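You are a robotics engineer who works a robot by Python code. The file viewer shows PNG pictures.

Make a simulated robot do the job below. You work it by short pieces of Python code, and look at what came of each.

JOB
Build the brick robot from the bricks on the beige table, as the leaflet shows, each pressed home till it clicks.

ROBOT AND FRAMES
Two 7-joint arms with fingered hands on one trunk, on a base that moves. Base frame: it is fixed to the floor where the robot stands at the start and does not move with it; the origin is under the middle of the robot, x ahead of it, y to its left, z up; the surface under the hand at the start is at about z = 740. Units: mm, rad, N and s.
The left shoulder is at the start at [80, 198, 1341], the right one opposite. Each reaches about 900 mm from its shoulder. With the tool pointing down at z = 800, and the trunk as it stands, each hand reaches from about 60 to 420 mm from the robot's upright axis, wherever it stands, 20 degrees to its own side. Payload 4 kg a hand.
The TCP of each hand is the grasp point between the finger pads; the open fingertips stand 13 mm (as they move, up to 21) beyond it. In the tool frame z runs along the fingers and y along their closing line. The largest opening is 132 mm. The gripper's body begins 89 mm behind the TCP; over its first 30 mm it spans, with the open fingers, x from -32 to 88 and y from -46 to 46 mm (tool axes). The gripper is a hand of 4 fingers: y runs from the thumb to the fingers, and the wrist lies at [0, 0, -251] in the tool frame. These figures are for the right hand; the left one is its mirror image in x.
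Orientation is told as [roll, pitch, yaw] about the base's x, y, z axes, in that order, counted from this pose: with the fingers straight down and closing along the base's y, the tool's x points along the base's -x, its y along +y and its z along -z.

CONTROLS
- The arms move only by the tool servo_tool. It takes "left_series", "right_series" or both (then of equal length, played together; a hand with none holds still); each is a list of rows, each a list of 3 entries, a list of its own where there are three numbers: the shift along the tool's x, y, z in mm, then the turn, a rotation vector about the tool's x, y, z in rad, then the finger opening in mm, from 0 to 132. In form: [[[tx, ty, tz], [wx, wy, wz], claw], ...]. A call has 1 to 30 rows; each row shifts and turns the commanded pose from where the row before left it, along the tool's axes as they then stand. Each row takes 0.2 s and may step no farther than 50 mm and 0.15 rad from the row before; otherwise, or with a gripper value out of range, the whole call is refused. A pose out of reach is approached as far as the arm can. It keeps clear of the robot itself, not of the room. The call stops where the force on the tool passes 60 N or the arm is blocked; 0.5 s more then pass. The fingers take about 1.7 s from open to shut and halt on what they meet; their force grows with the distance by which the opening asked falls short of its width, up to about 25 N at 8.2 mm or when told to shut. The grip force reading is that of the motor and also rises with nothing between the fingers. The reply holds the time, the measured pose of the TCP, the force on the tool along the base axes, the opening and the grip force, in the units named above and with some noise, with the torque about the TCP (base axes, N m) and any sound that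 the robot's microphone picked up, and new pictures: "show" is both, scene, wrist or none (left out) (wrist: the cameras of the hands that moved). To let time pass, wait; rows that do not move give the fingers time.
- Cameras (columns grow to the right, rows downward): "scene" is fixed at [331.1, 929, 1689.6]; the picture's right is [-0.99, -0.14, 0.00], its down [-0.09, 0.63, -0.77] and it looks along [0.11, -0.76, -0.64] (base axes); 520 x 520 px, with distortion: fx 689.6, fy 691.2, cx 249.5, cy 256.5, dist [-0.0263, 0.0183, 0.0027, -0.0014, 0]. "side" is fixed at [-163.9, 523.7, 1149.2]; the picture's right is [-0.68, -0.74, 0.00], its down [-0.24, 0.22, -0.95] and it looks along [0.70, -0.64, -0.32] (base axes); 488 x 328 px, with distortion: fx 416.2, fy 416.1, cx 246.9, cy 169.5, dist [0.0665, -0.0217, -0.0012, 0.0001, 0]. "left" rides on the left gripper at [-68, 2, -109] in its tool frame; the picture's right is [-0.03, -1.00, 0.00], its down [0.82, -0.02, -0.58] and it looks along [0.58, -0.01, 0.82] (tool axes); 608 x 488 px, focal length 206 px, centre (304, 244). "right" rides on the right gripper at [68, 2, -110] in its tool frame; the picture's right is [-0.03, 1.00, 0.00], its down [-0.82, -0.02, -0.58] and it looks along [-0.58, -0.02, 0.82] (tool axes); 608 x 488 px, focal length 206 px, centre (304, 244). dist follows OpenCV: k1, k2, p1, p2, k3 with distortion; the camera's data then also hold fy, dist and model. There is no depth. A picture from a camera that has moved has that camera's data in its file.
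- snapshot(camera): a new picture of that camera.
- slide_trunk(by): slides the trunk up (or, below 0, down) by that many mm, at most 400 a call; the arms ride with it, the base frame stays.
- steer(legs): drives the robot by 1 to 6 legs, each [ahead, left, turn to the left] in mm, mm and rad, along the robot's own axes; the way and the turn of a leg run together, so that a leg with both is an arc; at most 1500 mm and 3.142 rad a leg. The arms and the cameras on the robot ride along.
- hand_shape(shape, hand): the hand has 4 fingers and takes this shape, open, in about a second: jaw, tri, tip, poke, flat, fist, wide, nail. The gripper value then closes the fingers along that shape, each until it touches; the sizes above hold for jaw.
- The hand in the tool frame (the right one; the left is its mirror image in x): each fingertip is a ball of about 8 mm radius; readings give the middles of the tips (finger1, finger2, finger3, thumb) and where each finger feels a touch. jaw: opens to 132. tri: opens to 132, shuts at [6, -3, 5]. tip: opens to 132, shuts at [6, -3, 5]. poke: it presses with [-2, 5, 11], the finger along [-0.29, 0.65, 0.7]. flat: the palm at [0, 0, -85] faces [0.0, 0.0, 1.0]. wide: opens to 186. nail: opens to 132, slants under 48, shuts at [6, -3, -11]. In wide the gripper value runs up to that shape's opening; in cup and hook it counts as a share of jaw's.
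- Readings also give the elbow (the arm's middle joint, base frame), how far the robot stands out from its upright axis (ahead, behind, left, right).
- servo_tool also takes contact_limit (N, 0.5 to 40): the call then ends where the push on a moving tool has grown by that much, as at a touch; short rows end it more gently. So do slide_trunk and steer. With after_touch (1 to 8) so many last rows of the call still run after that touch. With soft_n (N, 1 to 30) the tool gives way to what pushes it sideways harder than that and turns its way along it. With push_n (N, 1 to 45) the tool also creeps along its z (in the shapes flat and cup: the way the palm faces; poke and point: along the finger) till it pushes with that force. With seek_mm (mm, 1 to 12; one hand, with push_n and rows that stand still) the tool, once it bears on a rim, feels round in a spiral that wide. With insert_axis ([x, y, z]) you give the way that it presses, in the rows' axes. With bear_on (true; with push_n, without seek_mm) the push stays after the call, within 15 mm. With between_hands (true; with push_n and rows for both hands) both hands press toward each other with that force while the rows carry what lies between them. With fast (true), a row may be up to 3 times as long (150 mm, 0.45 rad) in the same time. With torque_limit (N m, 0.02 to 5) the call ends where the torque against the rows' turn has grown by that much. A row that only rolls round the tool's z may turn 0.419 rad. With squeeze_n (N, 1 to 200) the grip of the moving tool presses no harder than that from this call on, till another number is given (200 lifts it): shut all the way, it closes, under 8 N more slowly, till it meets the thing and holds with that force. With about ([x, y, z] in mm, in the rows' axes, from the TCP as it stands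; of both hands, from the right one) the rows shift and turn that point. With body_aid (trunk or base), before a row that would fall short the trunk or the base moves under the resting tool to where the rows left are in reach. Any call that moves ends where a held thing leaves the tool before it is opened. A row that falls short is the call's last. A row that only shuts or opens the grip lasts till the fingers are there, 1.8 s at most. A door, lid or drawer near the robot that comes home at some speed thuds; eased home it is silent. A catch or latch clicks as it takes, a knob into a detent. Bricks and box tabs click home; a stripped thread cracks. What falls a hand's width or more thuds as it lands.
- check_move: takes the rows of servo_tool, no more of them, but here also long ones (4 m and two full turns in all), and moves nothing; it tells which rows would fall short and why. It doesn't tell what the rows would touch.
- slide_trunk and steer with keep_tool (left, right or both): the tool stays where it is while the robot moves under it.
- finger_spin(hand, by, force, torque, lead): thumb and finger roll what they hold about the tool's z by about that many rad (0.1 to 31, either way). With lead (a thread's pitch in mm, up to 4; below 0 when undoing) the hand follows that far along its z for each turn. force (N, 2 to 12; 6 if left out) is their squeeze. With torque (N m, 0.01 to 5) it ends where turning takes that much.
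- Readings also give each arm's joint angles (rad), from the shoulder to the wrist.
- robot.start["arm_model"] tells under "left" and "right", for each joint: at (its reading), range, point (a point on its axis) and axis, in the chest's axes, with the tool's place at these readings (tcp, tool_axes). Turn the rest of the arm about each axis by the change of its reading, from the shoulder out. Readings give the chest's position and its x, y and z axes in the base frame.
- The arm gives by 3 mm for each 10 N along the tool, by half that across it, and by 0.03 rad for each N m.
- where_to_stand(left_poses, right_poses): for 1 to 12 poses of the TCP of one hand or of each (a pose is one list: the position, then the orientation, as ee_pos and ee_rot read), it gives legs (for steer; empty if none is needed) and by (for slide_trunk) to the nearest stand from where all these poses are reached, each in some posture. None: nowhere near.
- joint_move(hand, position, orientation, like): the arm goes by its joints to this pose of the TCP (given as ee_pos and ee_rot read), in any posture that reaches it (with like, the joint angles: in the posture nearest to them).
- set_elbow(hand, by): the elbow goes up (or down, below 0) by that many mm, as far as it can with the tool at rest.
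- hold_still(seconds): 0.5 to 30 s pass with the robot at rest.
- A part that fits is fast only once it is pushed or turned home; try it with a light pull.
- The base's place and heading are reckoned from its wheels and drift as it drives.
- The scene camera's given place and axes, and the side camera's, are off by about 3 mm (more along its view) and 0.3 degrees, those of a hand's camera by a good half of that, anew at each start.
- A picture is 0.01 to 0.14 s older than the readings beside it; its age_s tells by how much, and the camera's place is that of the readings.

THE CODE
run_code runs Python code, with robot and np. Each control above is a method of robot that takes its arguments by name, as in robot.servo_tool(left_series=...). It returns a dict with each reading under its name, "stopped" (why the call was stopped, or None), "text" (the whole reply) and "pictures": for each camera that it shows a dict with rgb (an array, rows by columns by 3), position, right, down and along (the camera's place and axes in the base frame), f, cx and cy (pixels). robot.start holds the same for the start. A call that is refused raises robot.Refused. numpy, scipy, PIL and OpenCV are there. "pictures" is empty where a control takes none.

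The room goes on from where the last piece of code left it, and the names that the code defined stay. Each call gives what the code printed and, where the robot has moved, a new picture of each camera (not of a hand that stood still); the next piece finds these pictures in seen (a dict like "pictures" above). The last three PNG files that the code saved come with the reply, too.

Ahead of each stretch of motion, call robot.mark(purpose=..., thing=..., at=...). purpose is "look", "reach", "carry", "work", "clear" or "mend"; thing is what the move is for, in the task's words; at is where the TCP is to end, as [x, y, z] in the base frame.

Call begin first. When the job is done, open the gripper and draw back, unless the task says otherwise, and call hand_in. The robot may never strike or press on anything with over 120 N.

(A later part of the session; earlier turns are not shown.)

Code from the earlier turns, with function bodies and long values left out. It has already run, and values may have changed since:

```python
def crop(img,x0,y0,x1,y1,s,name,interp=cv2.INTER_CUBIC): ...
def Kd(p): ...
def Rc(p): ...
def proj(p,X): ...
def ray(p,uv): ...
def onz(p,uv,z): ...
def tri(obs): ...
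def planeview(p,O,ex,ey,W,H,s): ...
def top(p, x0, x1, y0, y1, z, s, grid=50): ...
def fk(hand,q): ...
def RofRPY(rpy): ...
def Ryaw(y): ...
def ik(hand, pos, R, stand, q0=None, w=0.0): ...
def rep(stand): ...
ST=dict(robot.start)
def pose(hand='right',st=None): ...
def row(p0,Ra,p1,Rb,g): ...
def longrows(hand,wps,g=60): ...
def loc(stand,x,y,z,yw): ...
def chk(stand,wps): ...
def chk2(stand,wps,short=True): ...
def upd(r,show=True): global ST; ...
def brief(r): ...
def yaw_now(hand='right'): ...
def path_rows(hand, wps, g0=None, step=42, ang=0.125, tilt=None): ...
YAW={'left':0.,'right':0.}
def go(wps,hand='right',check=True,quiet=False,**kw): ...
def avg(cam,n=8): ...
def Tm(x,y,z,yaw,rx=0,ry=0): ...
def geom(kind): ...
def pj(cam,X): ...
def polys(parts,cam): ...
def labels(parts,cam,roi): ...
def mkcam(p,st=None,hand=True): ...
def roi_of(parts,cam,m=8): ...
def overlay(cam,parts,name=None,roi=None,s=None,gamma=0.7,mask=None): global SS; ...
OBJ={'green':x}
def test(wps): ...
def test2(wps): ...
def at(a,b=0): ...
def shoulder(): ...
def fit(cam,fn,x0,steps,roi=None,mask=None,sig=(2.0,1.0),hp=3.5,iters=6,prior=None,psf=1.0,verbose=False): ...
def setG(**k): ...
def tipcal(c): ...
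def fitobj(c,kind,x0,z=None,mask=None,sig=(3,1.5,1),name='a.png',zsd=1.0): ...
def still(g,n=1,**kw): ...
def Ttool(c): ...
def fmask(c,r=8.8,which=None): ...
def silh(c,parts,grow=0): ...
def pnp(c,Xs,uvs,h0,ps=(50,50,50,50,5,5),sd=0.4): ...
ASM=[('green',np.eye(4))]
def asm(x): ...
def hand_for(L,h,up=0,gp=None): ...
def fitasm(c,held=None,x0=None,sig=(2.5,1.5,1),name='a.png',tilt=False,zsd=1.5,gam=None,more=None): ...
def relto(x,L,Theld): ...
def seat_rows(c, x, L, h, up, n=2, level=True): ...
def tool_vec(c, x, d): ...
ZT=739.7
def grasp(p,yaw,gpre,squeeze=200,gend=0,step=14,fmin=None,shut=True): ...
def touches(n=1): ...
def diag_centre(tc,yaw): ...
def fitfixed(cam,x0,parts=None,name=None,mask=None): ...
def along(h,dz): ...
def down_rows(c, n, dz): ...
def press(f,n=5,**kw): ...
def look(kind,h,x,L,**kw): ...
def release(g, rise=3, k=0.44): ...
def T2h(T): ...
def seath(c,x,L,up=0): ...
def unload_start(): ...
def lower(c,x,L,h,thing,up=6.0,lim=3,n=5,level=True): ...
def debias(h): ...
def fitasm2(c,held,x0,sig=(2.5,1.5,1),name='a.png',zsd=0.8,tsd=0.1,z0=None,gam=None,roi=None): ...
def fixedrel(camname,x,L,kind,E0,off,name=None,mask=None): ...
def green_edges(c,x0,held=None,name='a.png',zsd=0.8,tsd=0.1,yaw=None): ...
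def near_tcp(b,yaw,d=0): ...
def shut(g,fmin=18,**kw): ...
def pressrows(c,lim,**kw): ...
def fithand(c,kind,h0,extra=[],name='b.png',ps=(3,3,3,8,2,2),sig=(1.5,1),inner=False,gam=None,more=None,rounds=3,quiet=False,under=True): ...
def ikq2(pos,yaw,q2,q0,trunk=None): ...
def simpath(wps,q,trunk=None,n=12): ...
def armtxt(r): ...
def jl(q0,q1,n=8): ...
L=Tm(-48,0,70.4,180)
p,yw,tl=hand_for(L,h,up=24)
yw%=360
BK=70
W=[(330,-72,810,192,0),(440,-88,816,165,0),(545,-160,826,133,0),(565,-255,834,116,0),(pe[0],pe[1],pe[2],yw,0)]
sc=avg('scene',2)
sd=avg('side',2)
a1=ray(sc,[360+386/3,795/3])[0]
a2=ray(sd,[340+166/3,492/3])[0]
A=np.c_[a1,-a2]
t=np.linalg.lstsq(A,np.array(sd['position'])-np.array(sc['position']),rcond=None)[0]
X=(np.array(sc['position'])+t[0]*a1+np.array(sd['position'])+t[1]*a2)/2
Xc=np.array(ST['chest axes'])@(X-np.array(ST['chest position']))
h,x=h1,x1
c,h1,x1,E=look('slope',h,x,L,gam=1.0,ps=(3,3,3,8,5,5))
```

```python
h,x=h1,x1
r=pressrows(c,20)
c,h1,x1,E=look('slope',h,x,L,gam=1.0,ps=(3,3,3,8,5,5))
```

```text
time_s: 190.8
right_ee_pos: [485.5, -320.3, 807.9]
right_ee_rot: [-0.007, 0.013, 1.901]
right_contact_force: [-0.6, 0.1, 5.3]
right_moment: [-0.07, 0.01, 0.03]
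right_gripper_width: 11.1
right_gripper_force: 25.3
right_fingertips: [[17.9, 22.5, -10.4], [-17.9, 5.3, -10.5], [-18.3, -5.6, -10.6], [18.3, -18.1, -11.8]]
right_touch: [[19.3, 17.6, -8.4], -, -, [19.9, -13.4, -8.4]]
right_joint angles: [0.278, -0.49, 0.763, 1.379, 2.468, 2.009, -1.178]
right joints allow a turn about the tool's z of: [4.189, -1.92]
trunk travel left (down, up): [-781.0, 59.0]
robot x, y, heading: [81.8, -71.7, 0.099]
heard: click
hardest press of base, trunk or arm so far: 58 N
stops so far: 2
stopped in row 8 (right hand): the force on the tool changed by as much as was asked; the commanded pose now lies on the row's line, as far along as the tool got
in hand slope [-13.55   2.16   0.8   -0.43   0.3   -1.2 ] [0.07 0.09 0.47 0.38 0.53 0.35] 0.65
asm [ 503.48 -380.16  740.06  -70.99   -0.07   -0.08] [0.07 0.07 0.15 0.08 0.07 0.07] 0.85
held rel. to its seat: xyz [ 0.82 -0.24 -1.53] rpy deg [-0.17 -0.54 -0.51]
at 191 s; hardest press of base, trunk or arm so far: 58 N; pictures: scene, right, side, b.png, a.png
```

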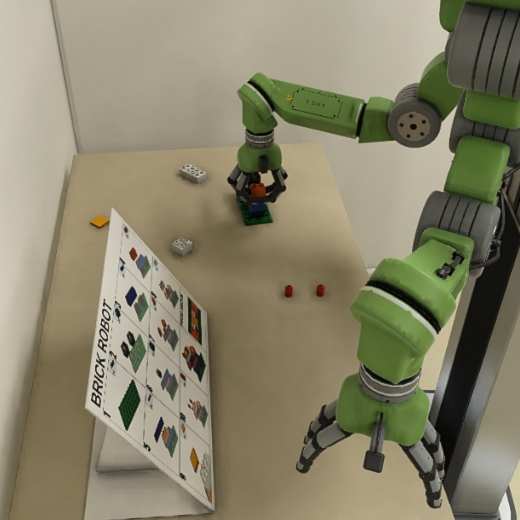

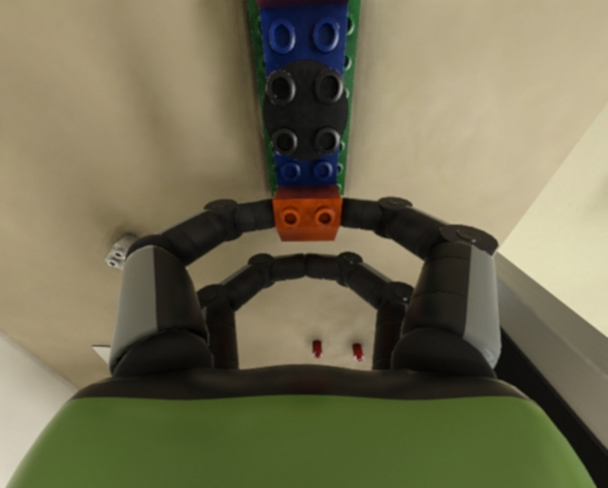

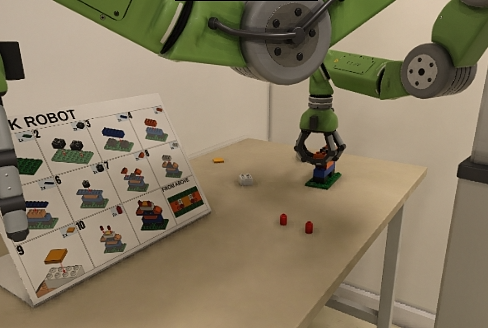

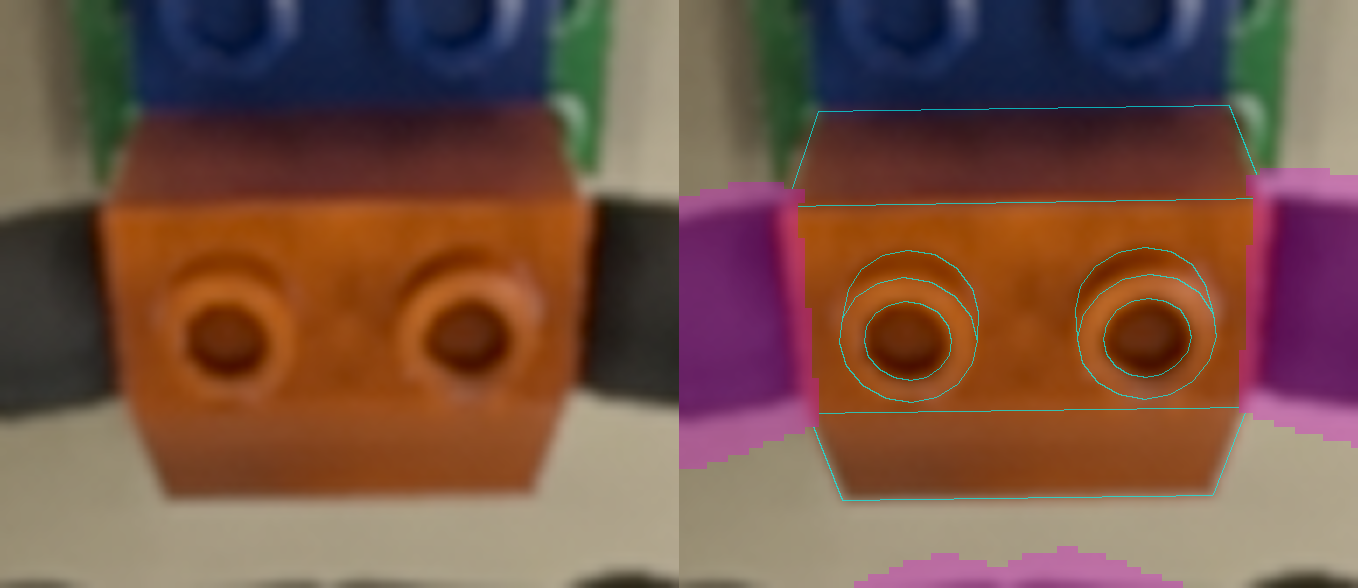

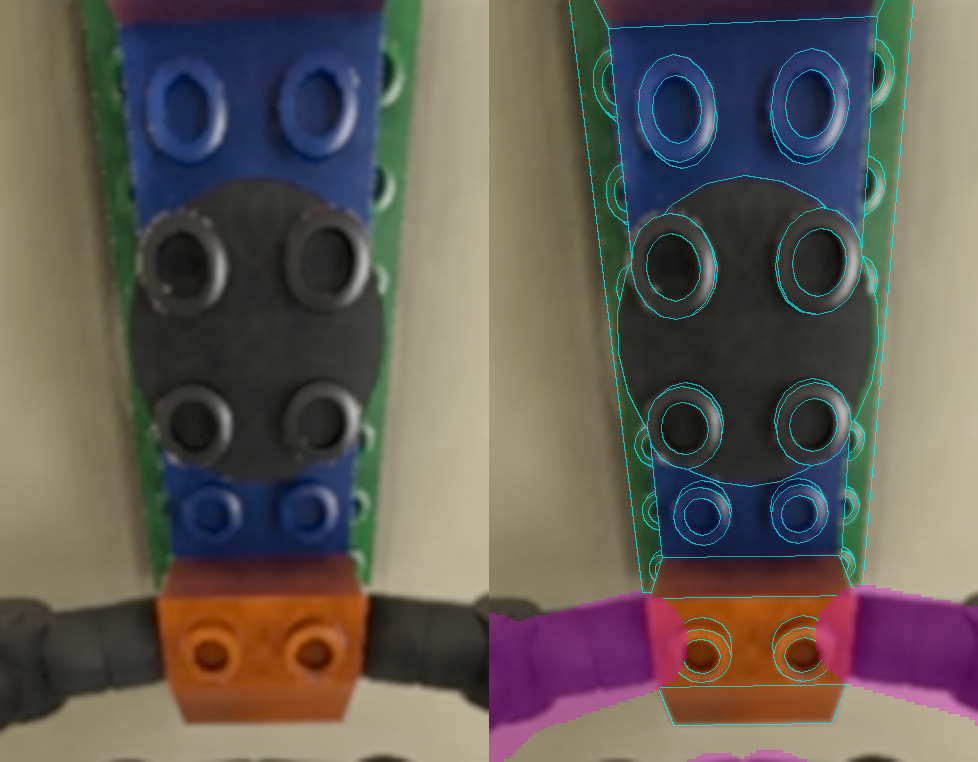

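```python
x=x1; ASM.append(('slope',L))
robot.mark(purpose='clear',thing='second orange slope',at=[486,-320,850])
r=release(44,rise=2)
c=mkcam(avg('right',4)); x=fitasm(c,None,x); GP=np.r_[x[0],x[1],ZT,x[3]]
q=np.array(ST['right_joint angles']); print(shoulder(),ST['chest position'])
q1=simpath([(*ST['right_ee_pos'],109),(486,-321,845,109),(540,-345,858,117),(625,-440,858,138)],q)
q2=simpath([(625,-440,788,138),(672,-491.6,785,147.6),(672,-491.6,741,147.6)],q1,trunk=ST['chest position'][2]-1340-70)
q2=simpath([(625,-440,788,138),(672,-491.6,785,147.6)],q1,trunk=ST['chest position'][2]-1340-70)
```

```text
time_s: 193.1
right_ee_pos: [484.5, -321.2, 811.0]
right_ee_rot: [0.001, 0.004, 1.897]
right_contact_force: [0.0, -1.2, -0.4]
right_moment: [0.03, -0.01, 0.0]
right_gripper_width: 43.3
right_gripper_force: 0.0
right_fingertips: [[18.4, 29.5, -11.6], [-17.9, 29.9, -11.4], [-17.6, -30.5, -10.6], [17.5, -29.8, -10.3]]
right_joint angles: [0.283, -0.492, 0.771, 1.375, 2.459, 2.033, -1.187]
right joints allow a turn about the tool's z of: [4.189, -1.92]
trunk travel left (down, up): [-781.0, 59.0]
robot x, y, heading: [81.7, -71.7, 0.099]
hardest press of base, trunk or arm so far: 58 N
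stops so far: 2
asm [ 502.42 -381.07  740.45  -71.71   -0.06    0.02] [0.06 0.08 0.09 0.06 0.06 0.07] 0.8
[ 177.69 -262.27] [80.6, -75.0, 1371.6]
[ 486. -321.  845.  109.] [ 0.29 -0.52  0.86  1.4   2.39  2.16 -1.27] j3 [  -2. -173. -145.] el [  85. -198. -291.]
[ 540. -345.  858.  117.] [ 0.32 -0.32  0.87  1.2   2.37  2.19 -1.46] j3 [  27. -179. -159.] el [ 140. -217. -283.]
[ 625. -440.  858.  138.] [ 0.48  0.15  0.7   0.8   2.47  2.02 -1.89] j3 [ 100. -207. -166.] el [ 233. -276. -249.]
[ 672.  -491.6  785.   147.6] [ 0.53  0.52  0.45  0.54  2.57  1.82 -2.01] j3 [ 150. -239. -145.] el [ 287. -320. -210.]
[ 672.  -491.6  741.   147.6] [ 0.53  0.64  0.26  0.46  2.66  1.63 -1.93] j3 [ 164. -247. -134.] el [ 297. -325. -210.]
[ 672.  -491.6  785.   147.6] [ 0.53  0.52  0.45  0.54  2.57  1.82 -2.01] j3 [ 150. -239. -145.] el [ 287. -320. -210.]
at 193 s; hardest press of base, trunk or arm so far: 58 N; pictures: scene, right, side, a.png
```

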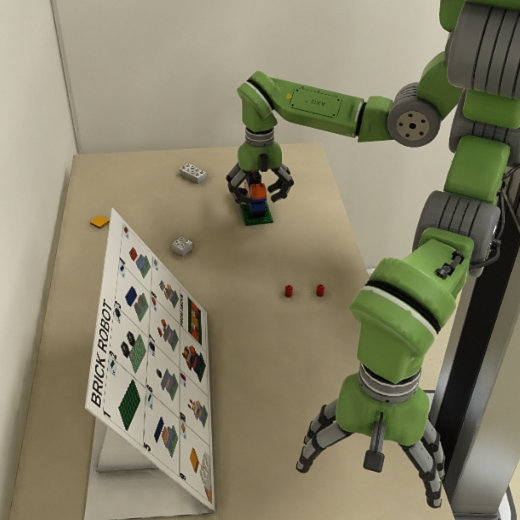

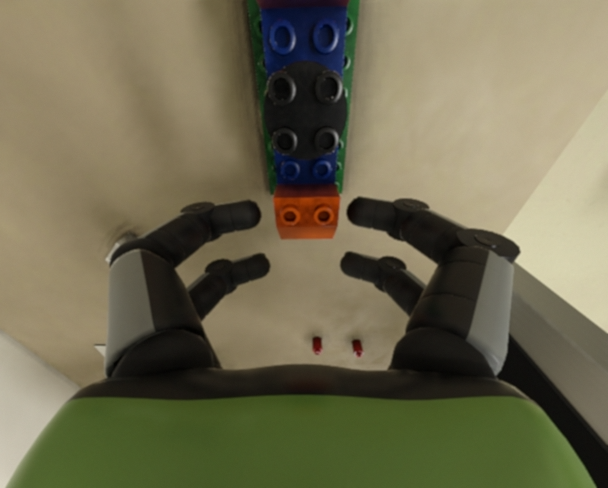

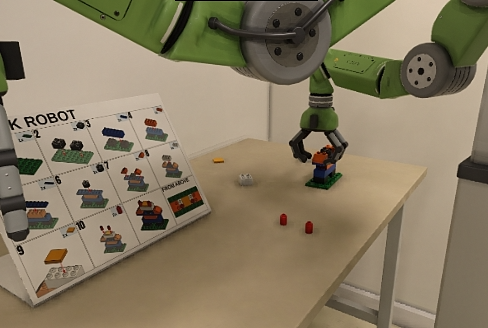

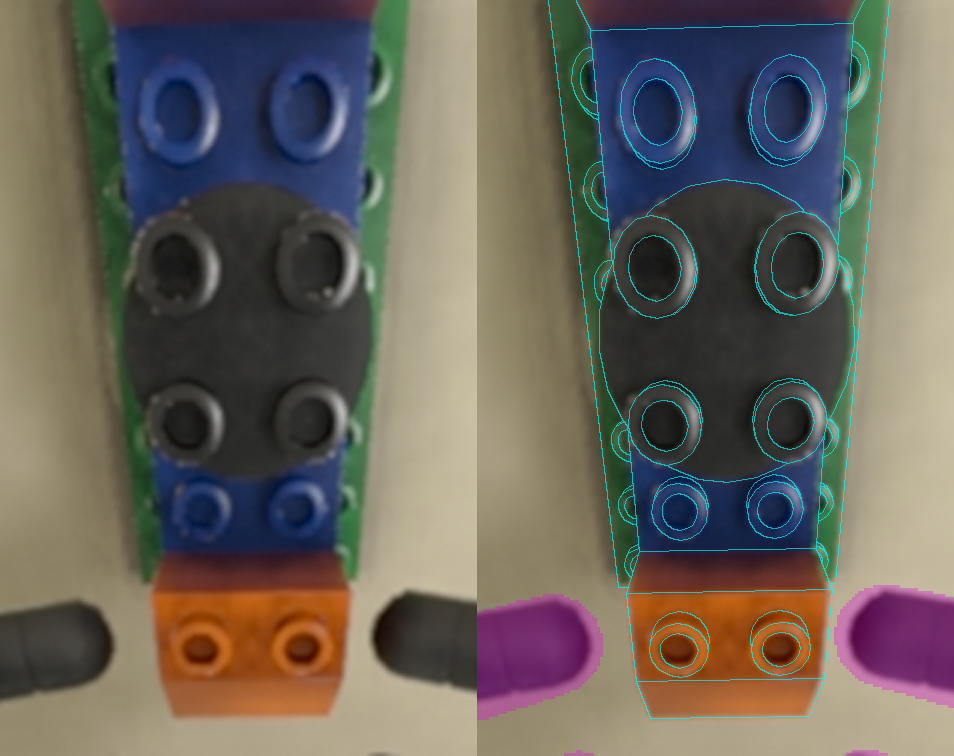

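```python
robot.mark(purpose='reach',thing='white 2x4 brick',at=[672,-491.6,741])
W=[(486,-321,845,109,44),(540,-345,860,117,44),(625,-440,860,138,44),(671,-491,855,147.6,44)]
r=go(W,quiet=True)
if r is not None and not r['stopped']:
    armtxt(r)
    r=upd(robot.slide_trunk(by=-72),False); armtxt(r)
    c=mkcam(avg('right',4)); b=fitobj(c,'b24',np.r_[OBJ['white'][:3],147.6],mask=fmask(c))
```

```text
['right_ee_pos: [669.5, -491.6, 853.3]', 'right_ee_rot: [-0.004, -0.004, 2.575]', 'right_contact_force: [1.1, 0.2, -0.2]', 'right_joint angles: [0.538, 0.487, 0.476, 0.559, 2.566, 1.841, -2.023]', 'right_elbow: [394.3, -365.1, 1154.3]', 'trunk travel left (down, up): [-781.0, 59.0]', 'stops so far: 2']
['right_ee_pos: [670.8, -491.6, 780.1]', 'right_ee_rot: [-0.002, -0.006, 2.573]', 'right_contact_force: [-0.4, 0.6, 0.2]', 'right_joint angles: [0.536, 0.496, 0.459, 0.562, 2.566, 1.836, -2.019]', 'right_elbow: [395.1, -364.6, 1087.5]', 'trunk travel left (down, up): [-709.0, 131.0]', 'stops so far: 2']
b24 [ 671.87 -491.21  738.46  147.58] [0.08 0.06 0.19 0.12] 0.45 in tool [ 0.94 -0.82 41.64] dyaw 360.16
at 197 s; hardest press of base, trunk or arm so far: 58 N; pictures: scene, right, left, side, a.png
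```

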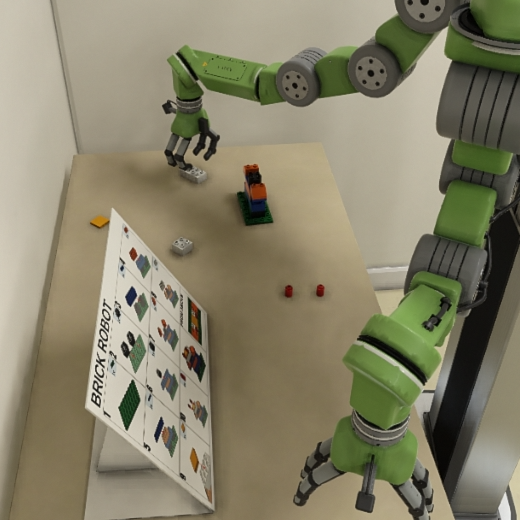

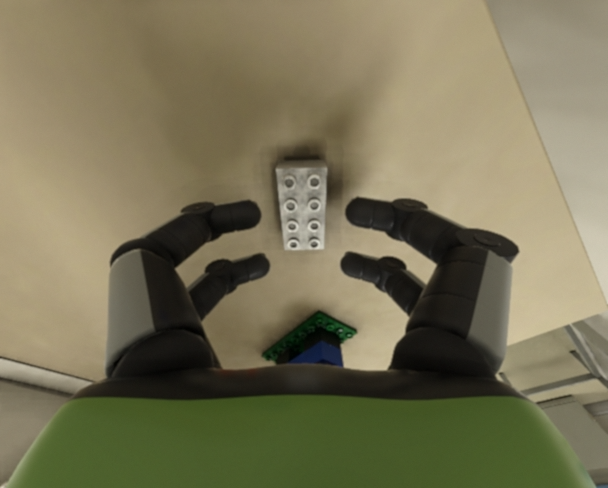

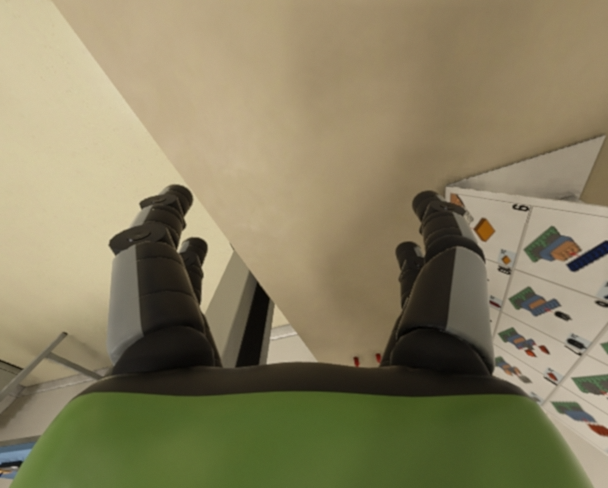

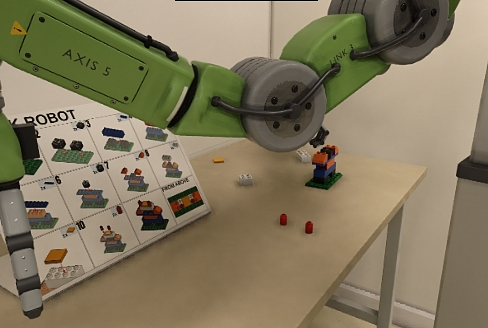

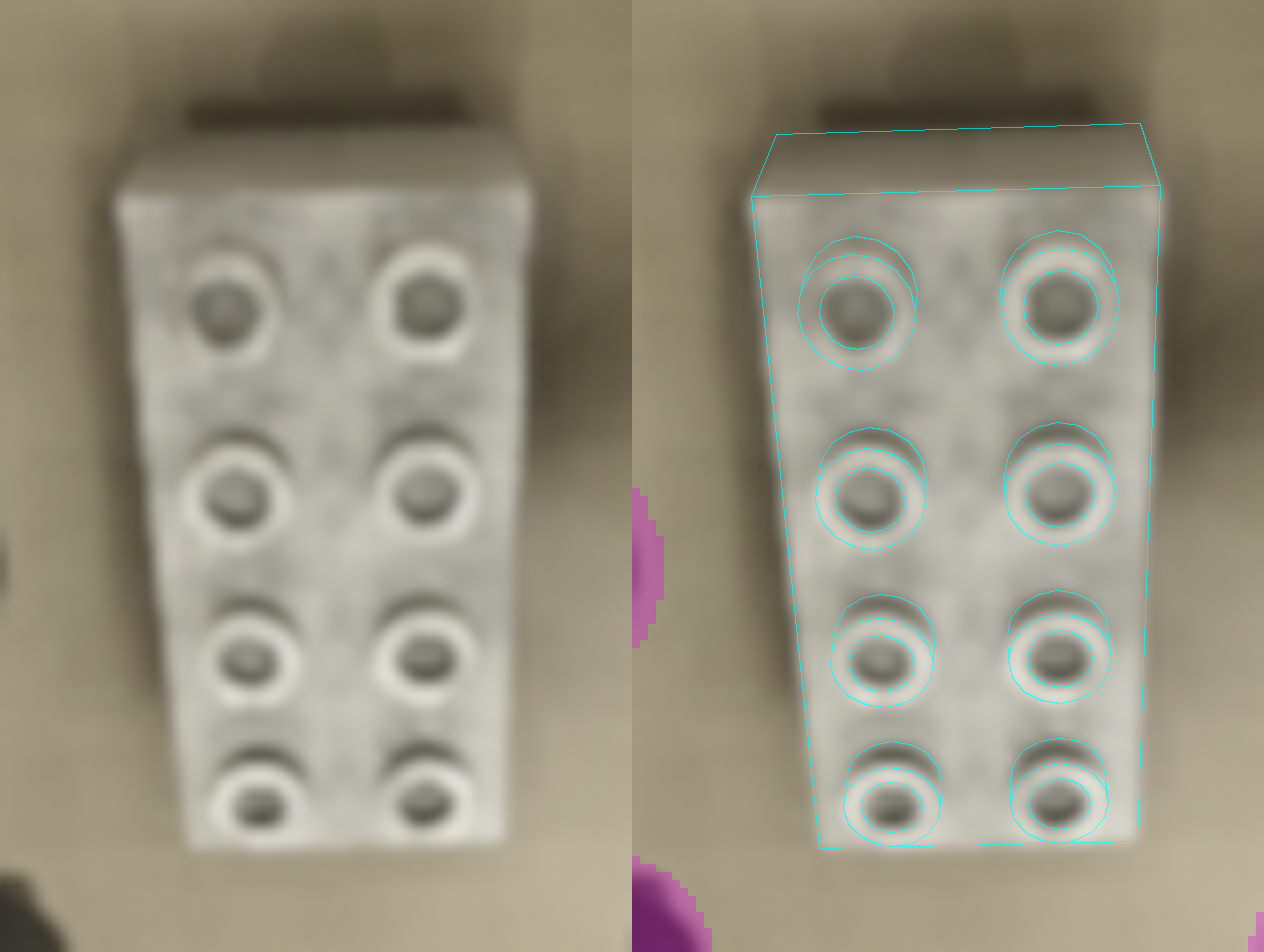

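```python
OBJ['white']=b
r=grasp((b[0],b[1],741),147.6,44,gend=10,step=16)
if r['right_gripper_force']>18:
    robot.mark(purpose='carry',thing='white 2x4 brick',at=[502.4,-381,832])
    r=upd(robot.slide_trunk(by=85),False); armtxt(r)
    c=mkcam(avg('right',4)); h=fithand(c,'b24',np.array([0,0.5,-2,0,0,0.]),gam=1.0,ps=(3,3,3,8,5,5))
    L=Tm(0,0,89.6,180)
    p,yw,tl=hand_for(L,h,up=14); print(p,yw,tl)
    q=np.array(ST['right_joint angles'])
    W=[(625,-462,846,138,10),(560,-415,856,120,10),(p[0]+8,p[1]-4,p[2]+6,yw+1,10),(*p,yw,10)]
    simpath([(*ST['right_ee_pos'],147.6)]+W,q); print(test(W))
```

```text
time_s: 199.7
right_ee_pos: [671.9, -491.7, 741.6]
right_ee_rot: [-0.002, 0.002, 2.573]
right_contact_force: [-0.3, 0.3, 0.4]
right_mean force: [0.04, -0.16, 0.23]
right_moment: [-0.01, -0.02, -0.01]
right_gripper_width: 28.3
right_gripper_force: 25.3
right_fingertips: [[18.3, 20.0, -12.3], [-18.6, 20.9, -11.7], [-18.1, -20.9, -11.8], [19.1, -22.1, -12.3]]
right_touch: [[19.3, 15.3, -8.0], [-17.6, 14.5, -9.4], [-19.1, -17.0, -11.2], [21.3, -16.0, -10.0]]
right_joint angles: [0.534, 0.579, 0.307, 0.51, 2.641, 1.665, -1.939]
right joints allow a turn about the tool's z of: [4.887, -1.047]
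trunk travel left (down, up): [-709.0, 131.0]
robot x, y, heading: [81.7, -71.7, 0.099]
hardest press of base, trunk or arm so far: 58 N
stops so far: 2
['right_ee_pos: [671.3, -489.5, 827.6]', 'right_ee_rot: [-0.002, 0.002, 2.573]', 'right_contact_force: [0.6, 0.1, -0.2]', 'right_joint angles: [0.532, 0.56, 0.356, 0.485, 2.637, 1.672, -1.941]', 'right_elbow: [401.5, -363.3, 1165.1]', 'trunk travel left (down, up): [-794.0, 46.0]', 'stops so far: 2']
in hand b24 [-0.15 -0.7  -0.43  0.24  0.4  -0.3 ] [0.04 0.05 0.26 0.13 0.36 0.29] 0.53
[ 501.71 -381.14  843.72] 108.04411883213879 [-0.01  0.01]
[ 625. -462.  846.  138.] [ 0.52  0.2   0.64  0.72  2.53  1.91 -1.87] j3 [ 108. -213. -164.] el [ 238. -287. -248.]
[ 560. -415.  856.  120.] [ 0.48 -0.17  0.84  1.02  2.44  2.08 -1.61] j3 [  52. -183. -165.] el [ 170. -244. -274.]
[ 509.71 -385.14  849.72  109.04] [ 0.45 -0.4   0.88  1.22  2.42  2.11 -1.41] j3 [  20. -168. -155.] el [ 119. -216. -286.]
[ 501.71 -381.14  843.72  108.04] [ 0.45 -0.42  0.87  1.24  2.43  2.09 -1.38] j3 [  16. -166. -153.] el [ 111. -212. -288.]
every row is in reach
at 201 s; hardest press of base, trunk or arm so far: 58 N; pictures: scene, right, left, side, b.png
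```

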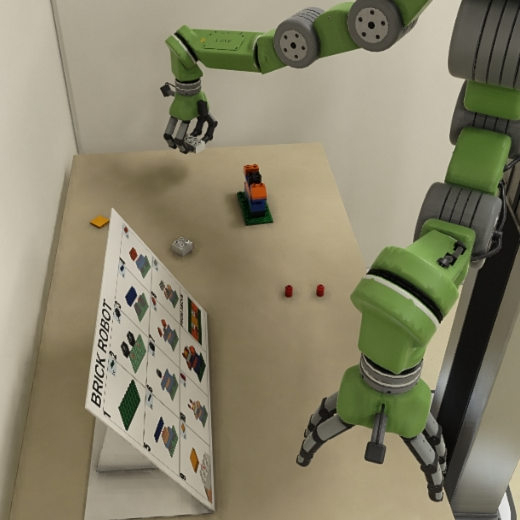

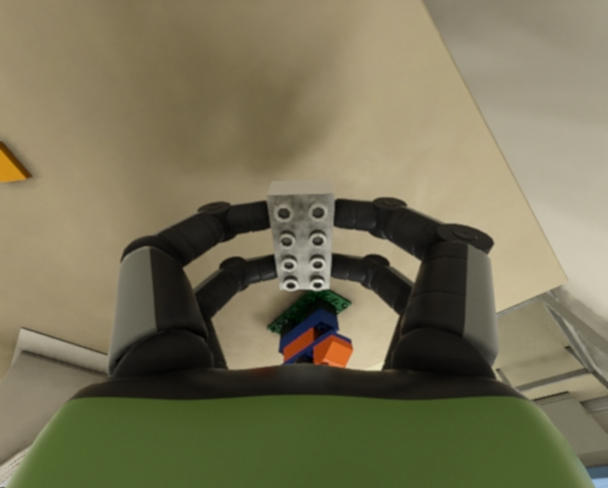

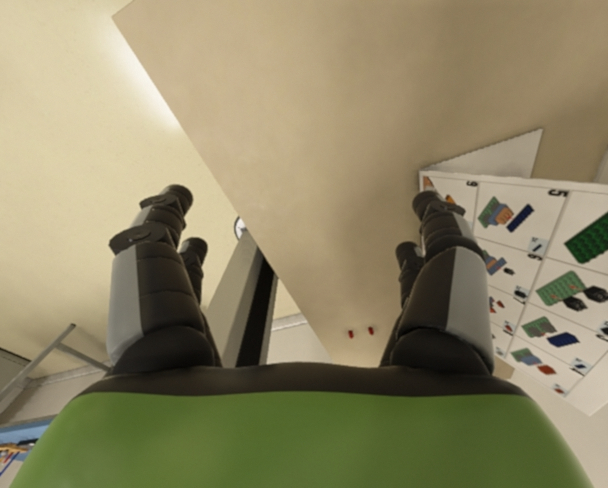

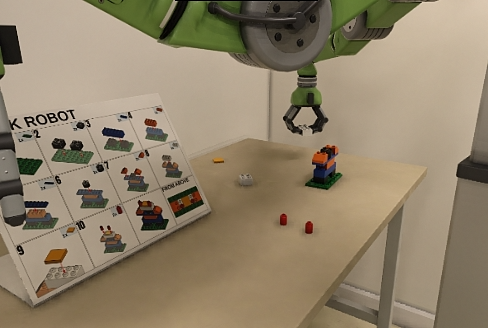

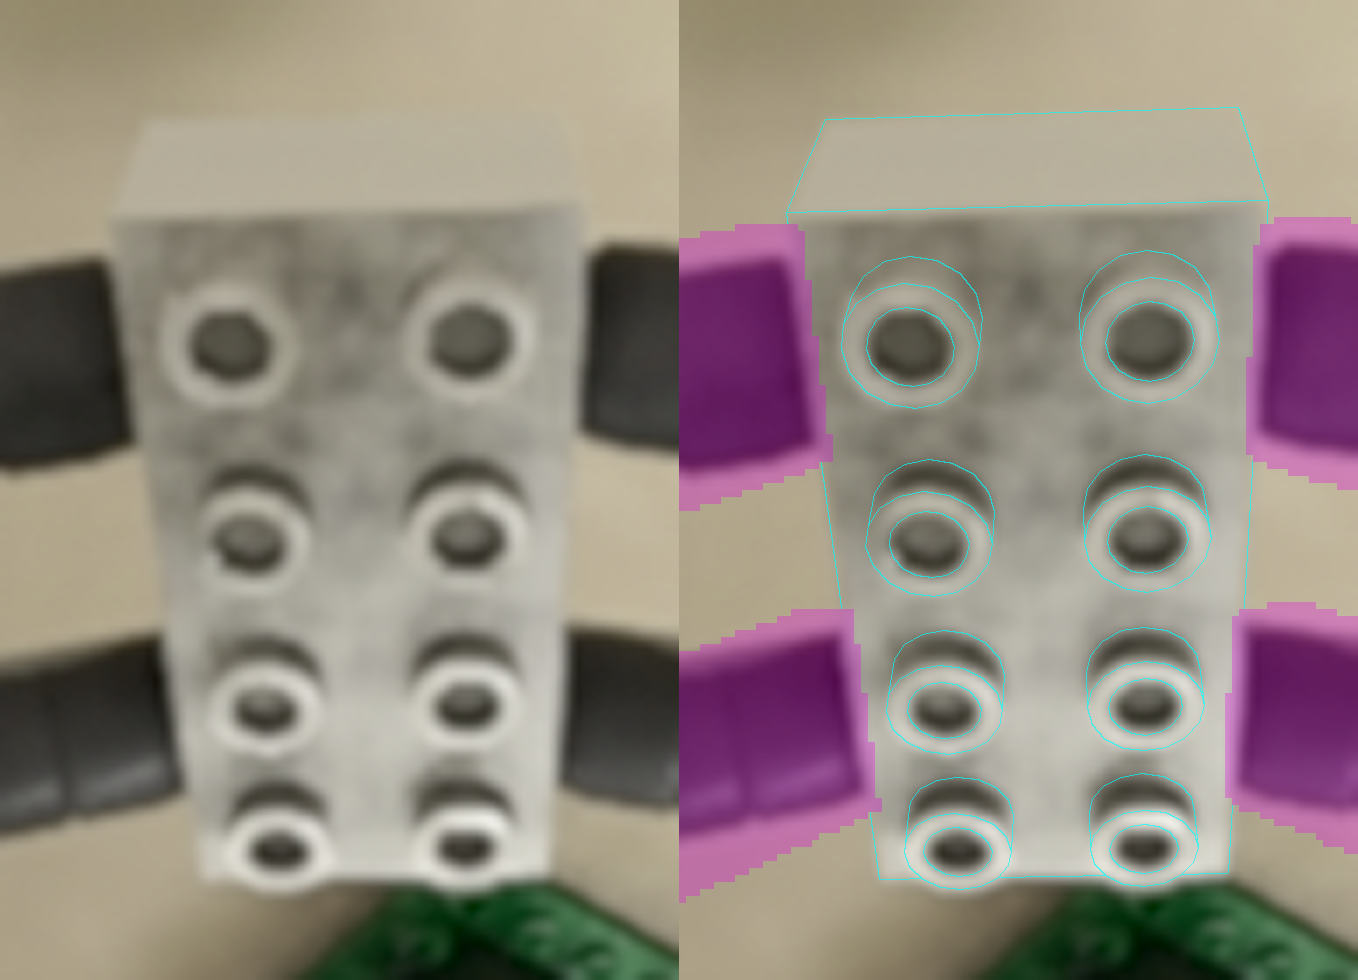

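```python
r=go(W,quiet=True,step=36); armtxt(r)
c,h1,x1,E=look('b24',h,x,L,gam=1.0,ps=(3,3,3,8,5,5))
```

```text
['right_ee_pos: [501.4, -383.2, 843.2]', 'right_ee_rot: [-0.002, 0.005, 1.891]', 'right_contact_force: [0.4, 0.0, 0.0]', 'right_joint angles: [0.452, -0.429, 0.873, 1.25, 2.433, 2.08, -1.379]', 'right_elbow: [210.6, -273.0, 1093.6]', 'trunk travel left (down, up): [-794.0, 46.0]', 'stops so far: 2']
in hand b24 [-0.2  -0.72 -0.49  0.14  0.24 -0.48] [0.04 0.04 0.19 0.12 0.34 0.21] 0.48
asm [ 500.85 -380.82  739.61  -71.66   -0.26    0.07] [0.15 0.13 0.23 0.13 0.09 0.11] 0.48
held rel. to its seat: xyz [-2.5  -0.03 13.51] rpy deg [-0.13 -0.12  0.15]
at 204 s; hardest press of base, trunk or arm so far: 58 N; pictures: scene, right, side, b.png, a.png
```

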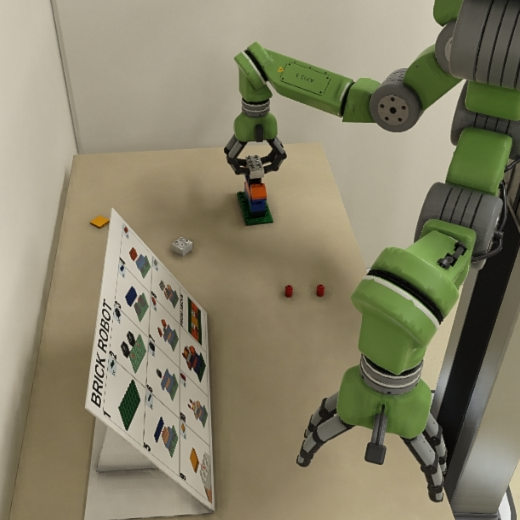

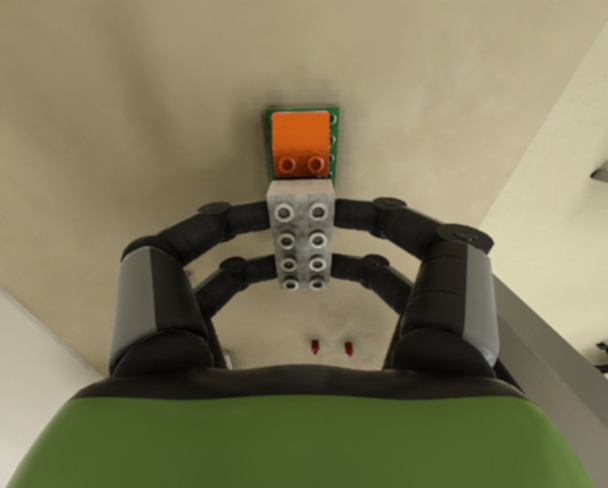

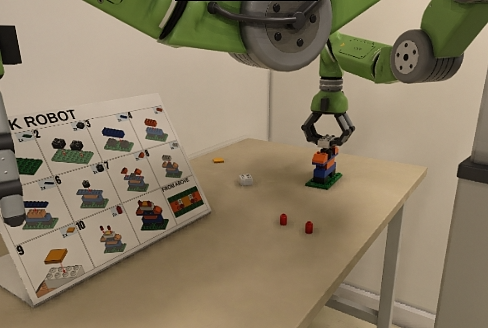

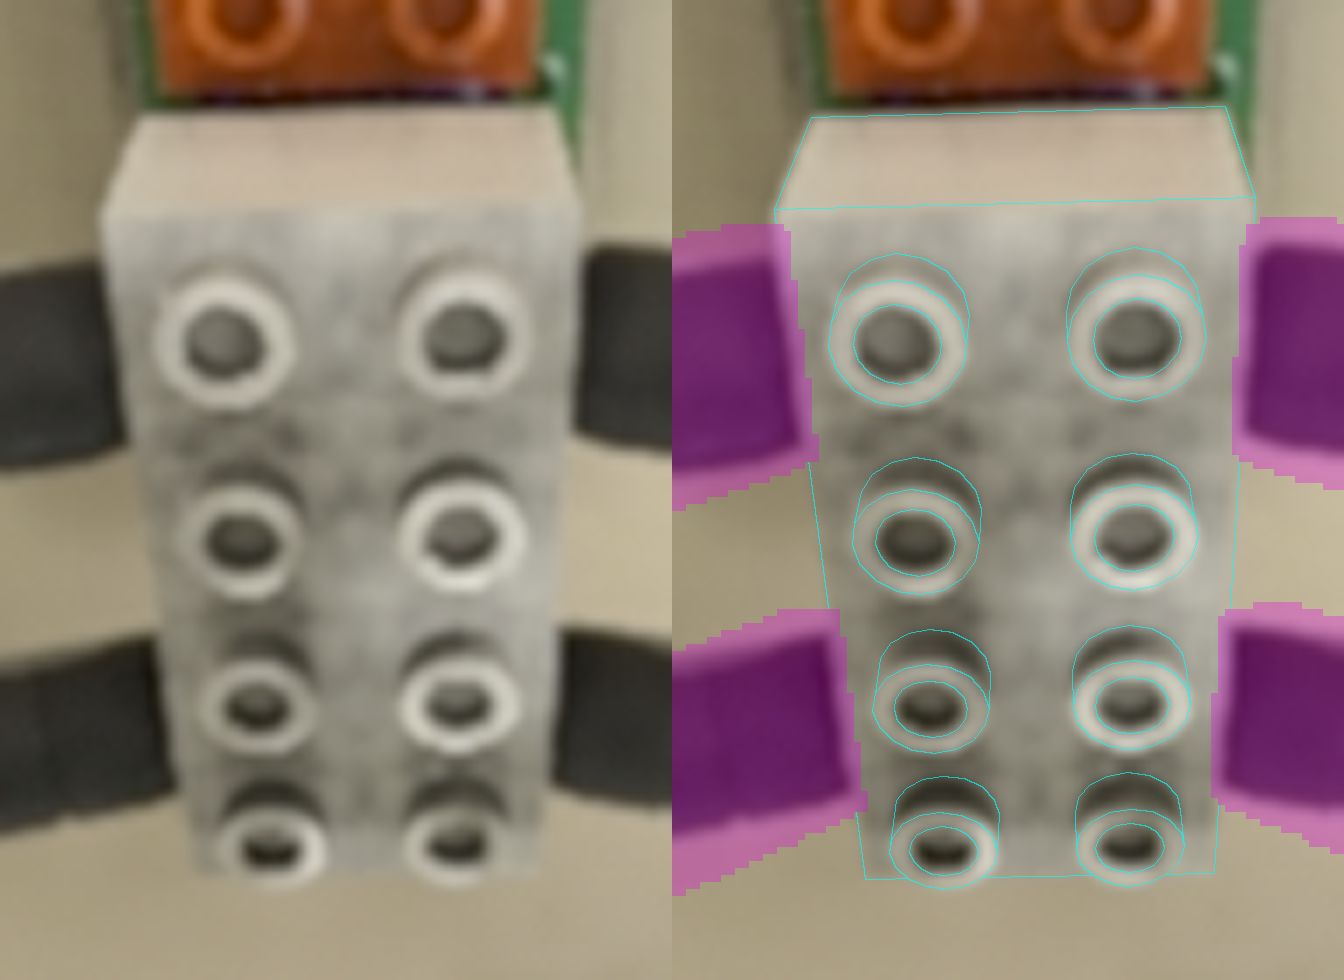

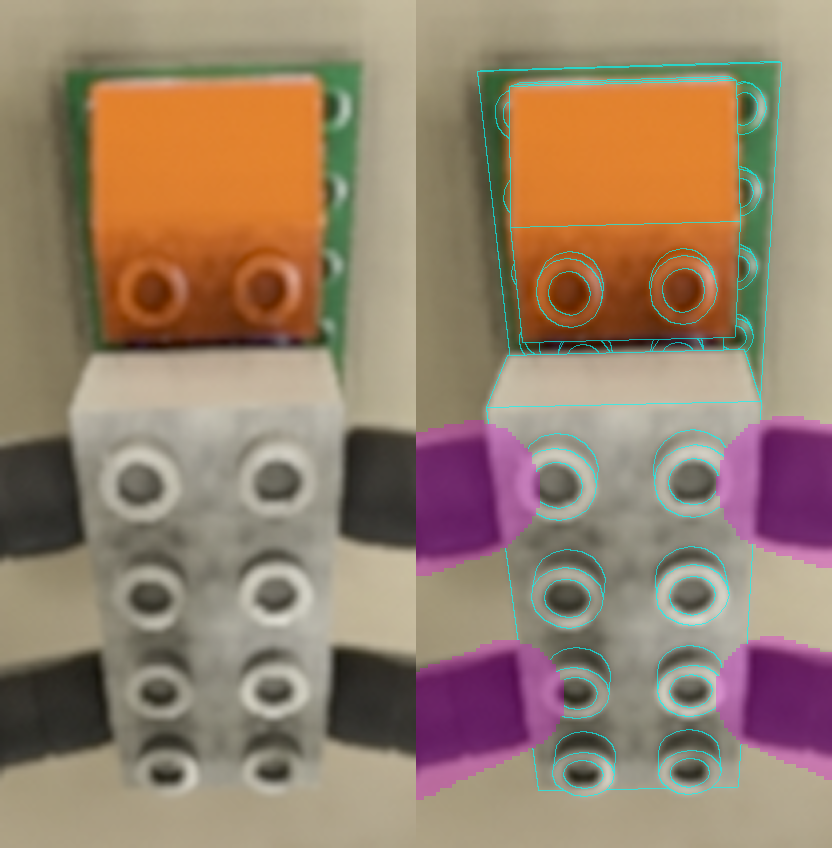

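```python
h,x=h1,x1
r=lower(c,x,L,h,'white 2x4 brick, press onto the black round',up=7,n=6)
c,h1,x1,E=look('b24',h,x,L,gam=1.0,ps=(3,3,3,8,5,5))
```

```text
correction [-2.55  0.07  6.49] [-0.    0.    0.15]
time_s: 205.7
right_ee_pos: [500.8, -379.6, 833.3]
right_ee_rot: [-0.002, 0.005, 1.891]
right_contact_force: [0.5, -0.3, 1.5]
right_moment: [-0.03, -0.01, 0.0]
right_gripper_width: 27.2
right_gripper_force: 25.3
right_fingertips: [[18.3, 20.0, -12.3], [-18.6, 20.9, -11.7], [-18.1, -20.9, -11.8], [18.3, -21.5, -11.4]]
right_touch: [[17.1, 15.2, -9.3], [-18.9, 15.0, -9.8], [-18.1, -16.0, -11.4], [15.4, -17.3, -8.4]]
right_joint angles: [0.447, -0.422, 0.845, 1.246, 2.454, 2.042, -1.353]
right joints allow a turn about the tool's z of: [4.363, -1.745]
trunk travel left (down, up): [-792.0, 48.0]
robot x, y, heading: [81.7, -71.7, 0.099]
hardest press of base, trunk or arm so far: 58 N
stops so far: 2
stopped in row 7 (right hand): the force on the tool changed by as much as was asked; the commanded pose now lies on the row's line, as far along as the tool got
in hand b24 [ 0.15 -0.71 -0.72  0.23  0.32 -0.9 ] [0.04 0.05 0.22 0.12 0.35 0.25] 0.48
asm [ 501.11 -379.86  740.23  -70.98   -0.25    0.03] [0.12 0.1  0.2  0.11 0.07 0.09] 0.48
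held rel. to its seat: xyz [ 0.53 -0.11  2.75] rpy deg [-0.04 -0.58 -0.44]
at 206 s; hardest press of base, trunk or arm so far: 58 N; pictures: scene, right, side, b.png, a.png
```

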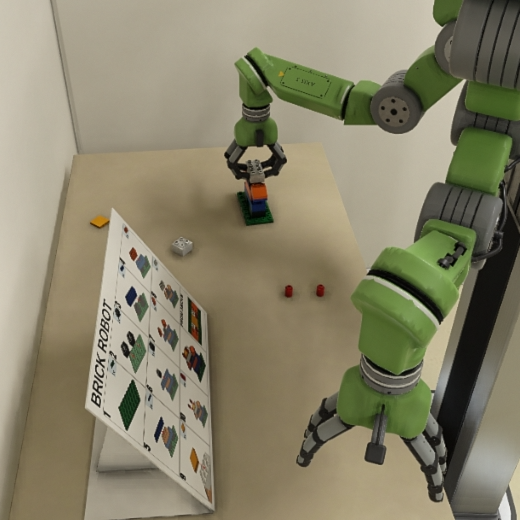

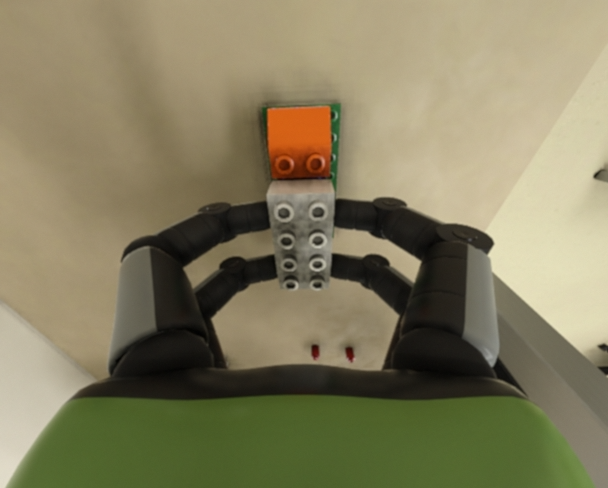

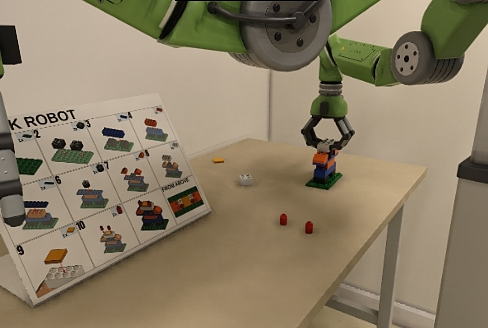

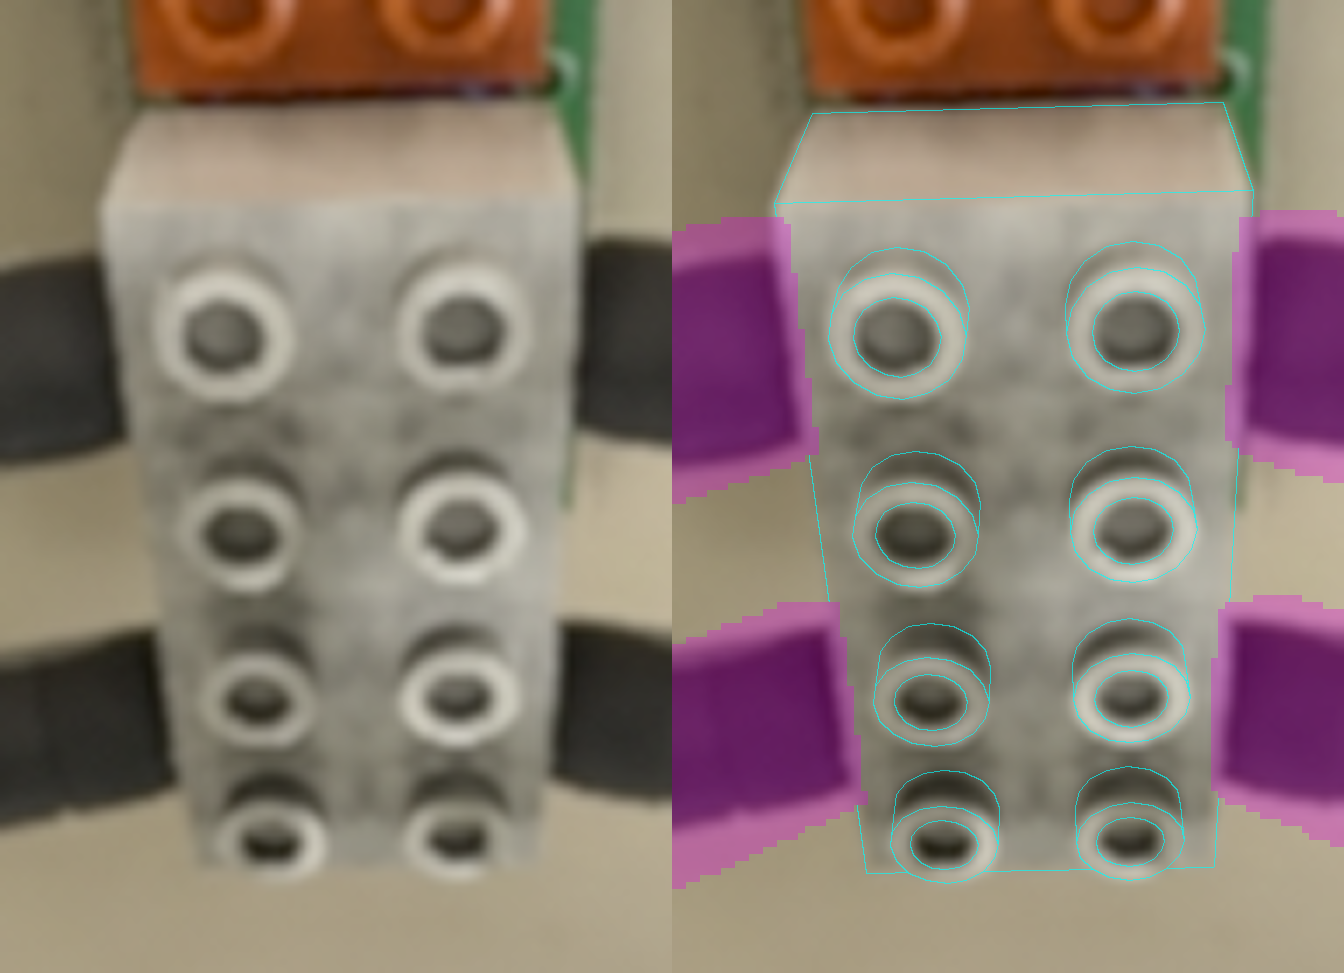

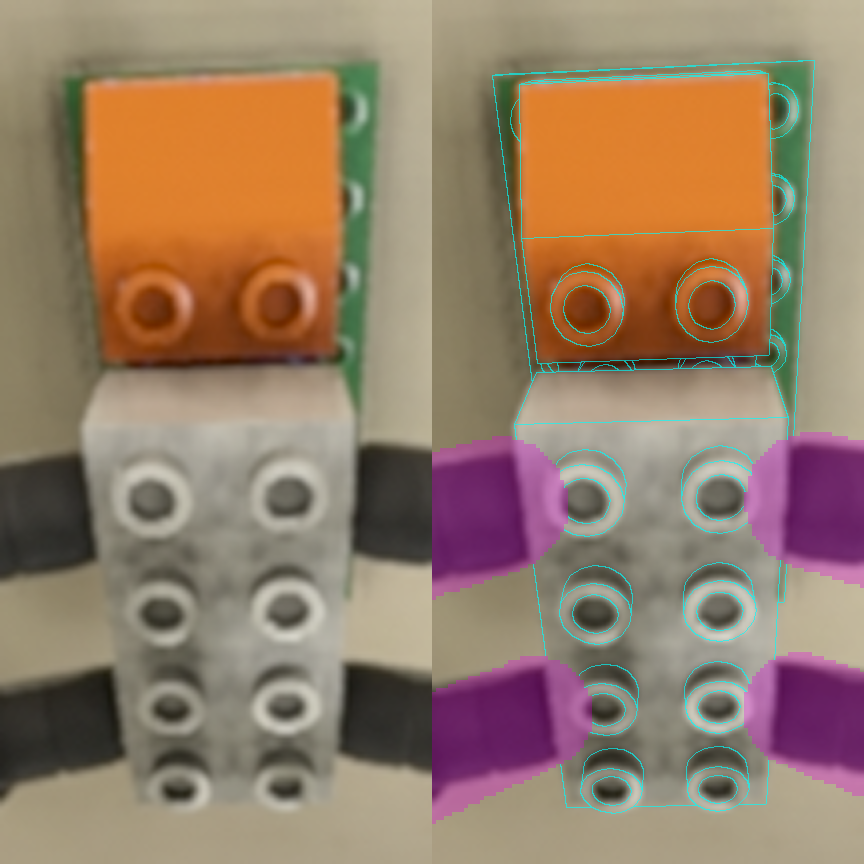

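```python
h,x=h1,x1
r=pressrows(c,22)
c,h1,x1,E=look('b24',h,x,L,gam=1.0,ps=(3,3,3,8,5,5))
```

```text
time_s: 207.9
right_ee_pos: [503.0, -382.9, 827.9]
right_ee_rot: [-0.007, 0.011, 1.894]
right_contact_force: [-0.5, 0.3, 4.4]
right_moment: [0.05, 0.11, -0.06]
right_gripper_width: 29.9
right_gripper_force: 25.2
right_fingertips: [[18.6, 21.1, -13.2], [-17.8, 21.1, -13.0], [-17.6, -21.5, -13.6], [19.2, -21.9, -12.8]]
right_touch: [[18.2, 15.7, -9.2], [-19.0, 15.6, -9.0], [-18.4, -16.3, -10.6], [22.8, -15.4, -8.7]]
right_joint angles: [0.447, -0.41, 0.826, 1.241, 2.468, 2.018, -1.34]
right joints allow a turn about the tool's z of: [4.363, -1.745]
trunk travel left (down, up): [-793.0, 47.0]
robot x, y, heading: [78.9, -77.5, 0.102]
heard: click
hardest press of base, trunk or arm so far: 58 N
stops so far: 2
stopped in row 8 (right hand): the force on the tool changed by as much as was asked; the commanded pose now lies on the row's line, as far along as the tool got
in hand b24 [-0.32 -0.42  1.24 -0.14  0.73 -0.86] [0.04 0.04 0.27 0.11 0.35 0.3 ] 0.49
asm [ 502.96 -383.3   739.9   -71.13   -0.3     0.08] [0.11 0.1  0.16 0.09 0.06 0.09] 0.45
held rel. to its seat: xyz [ 0.18 -0.1  -0.36] rpy deg [ 0.02 -0.16 -0.49]
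at 208 s; hardest press of base, trunk or arm so far: 58 N; pictures: scene, right, side, b.png, a.png
```

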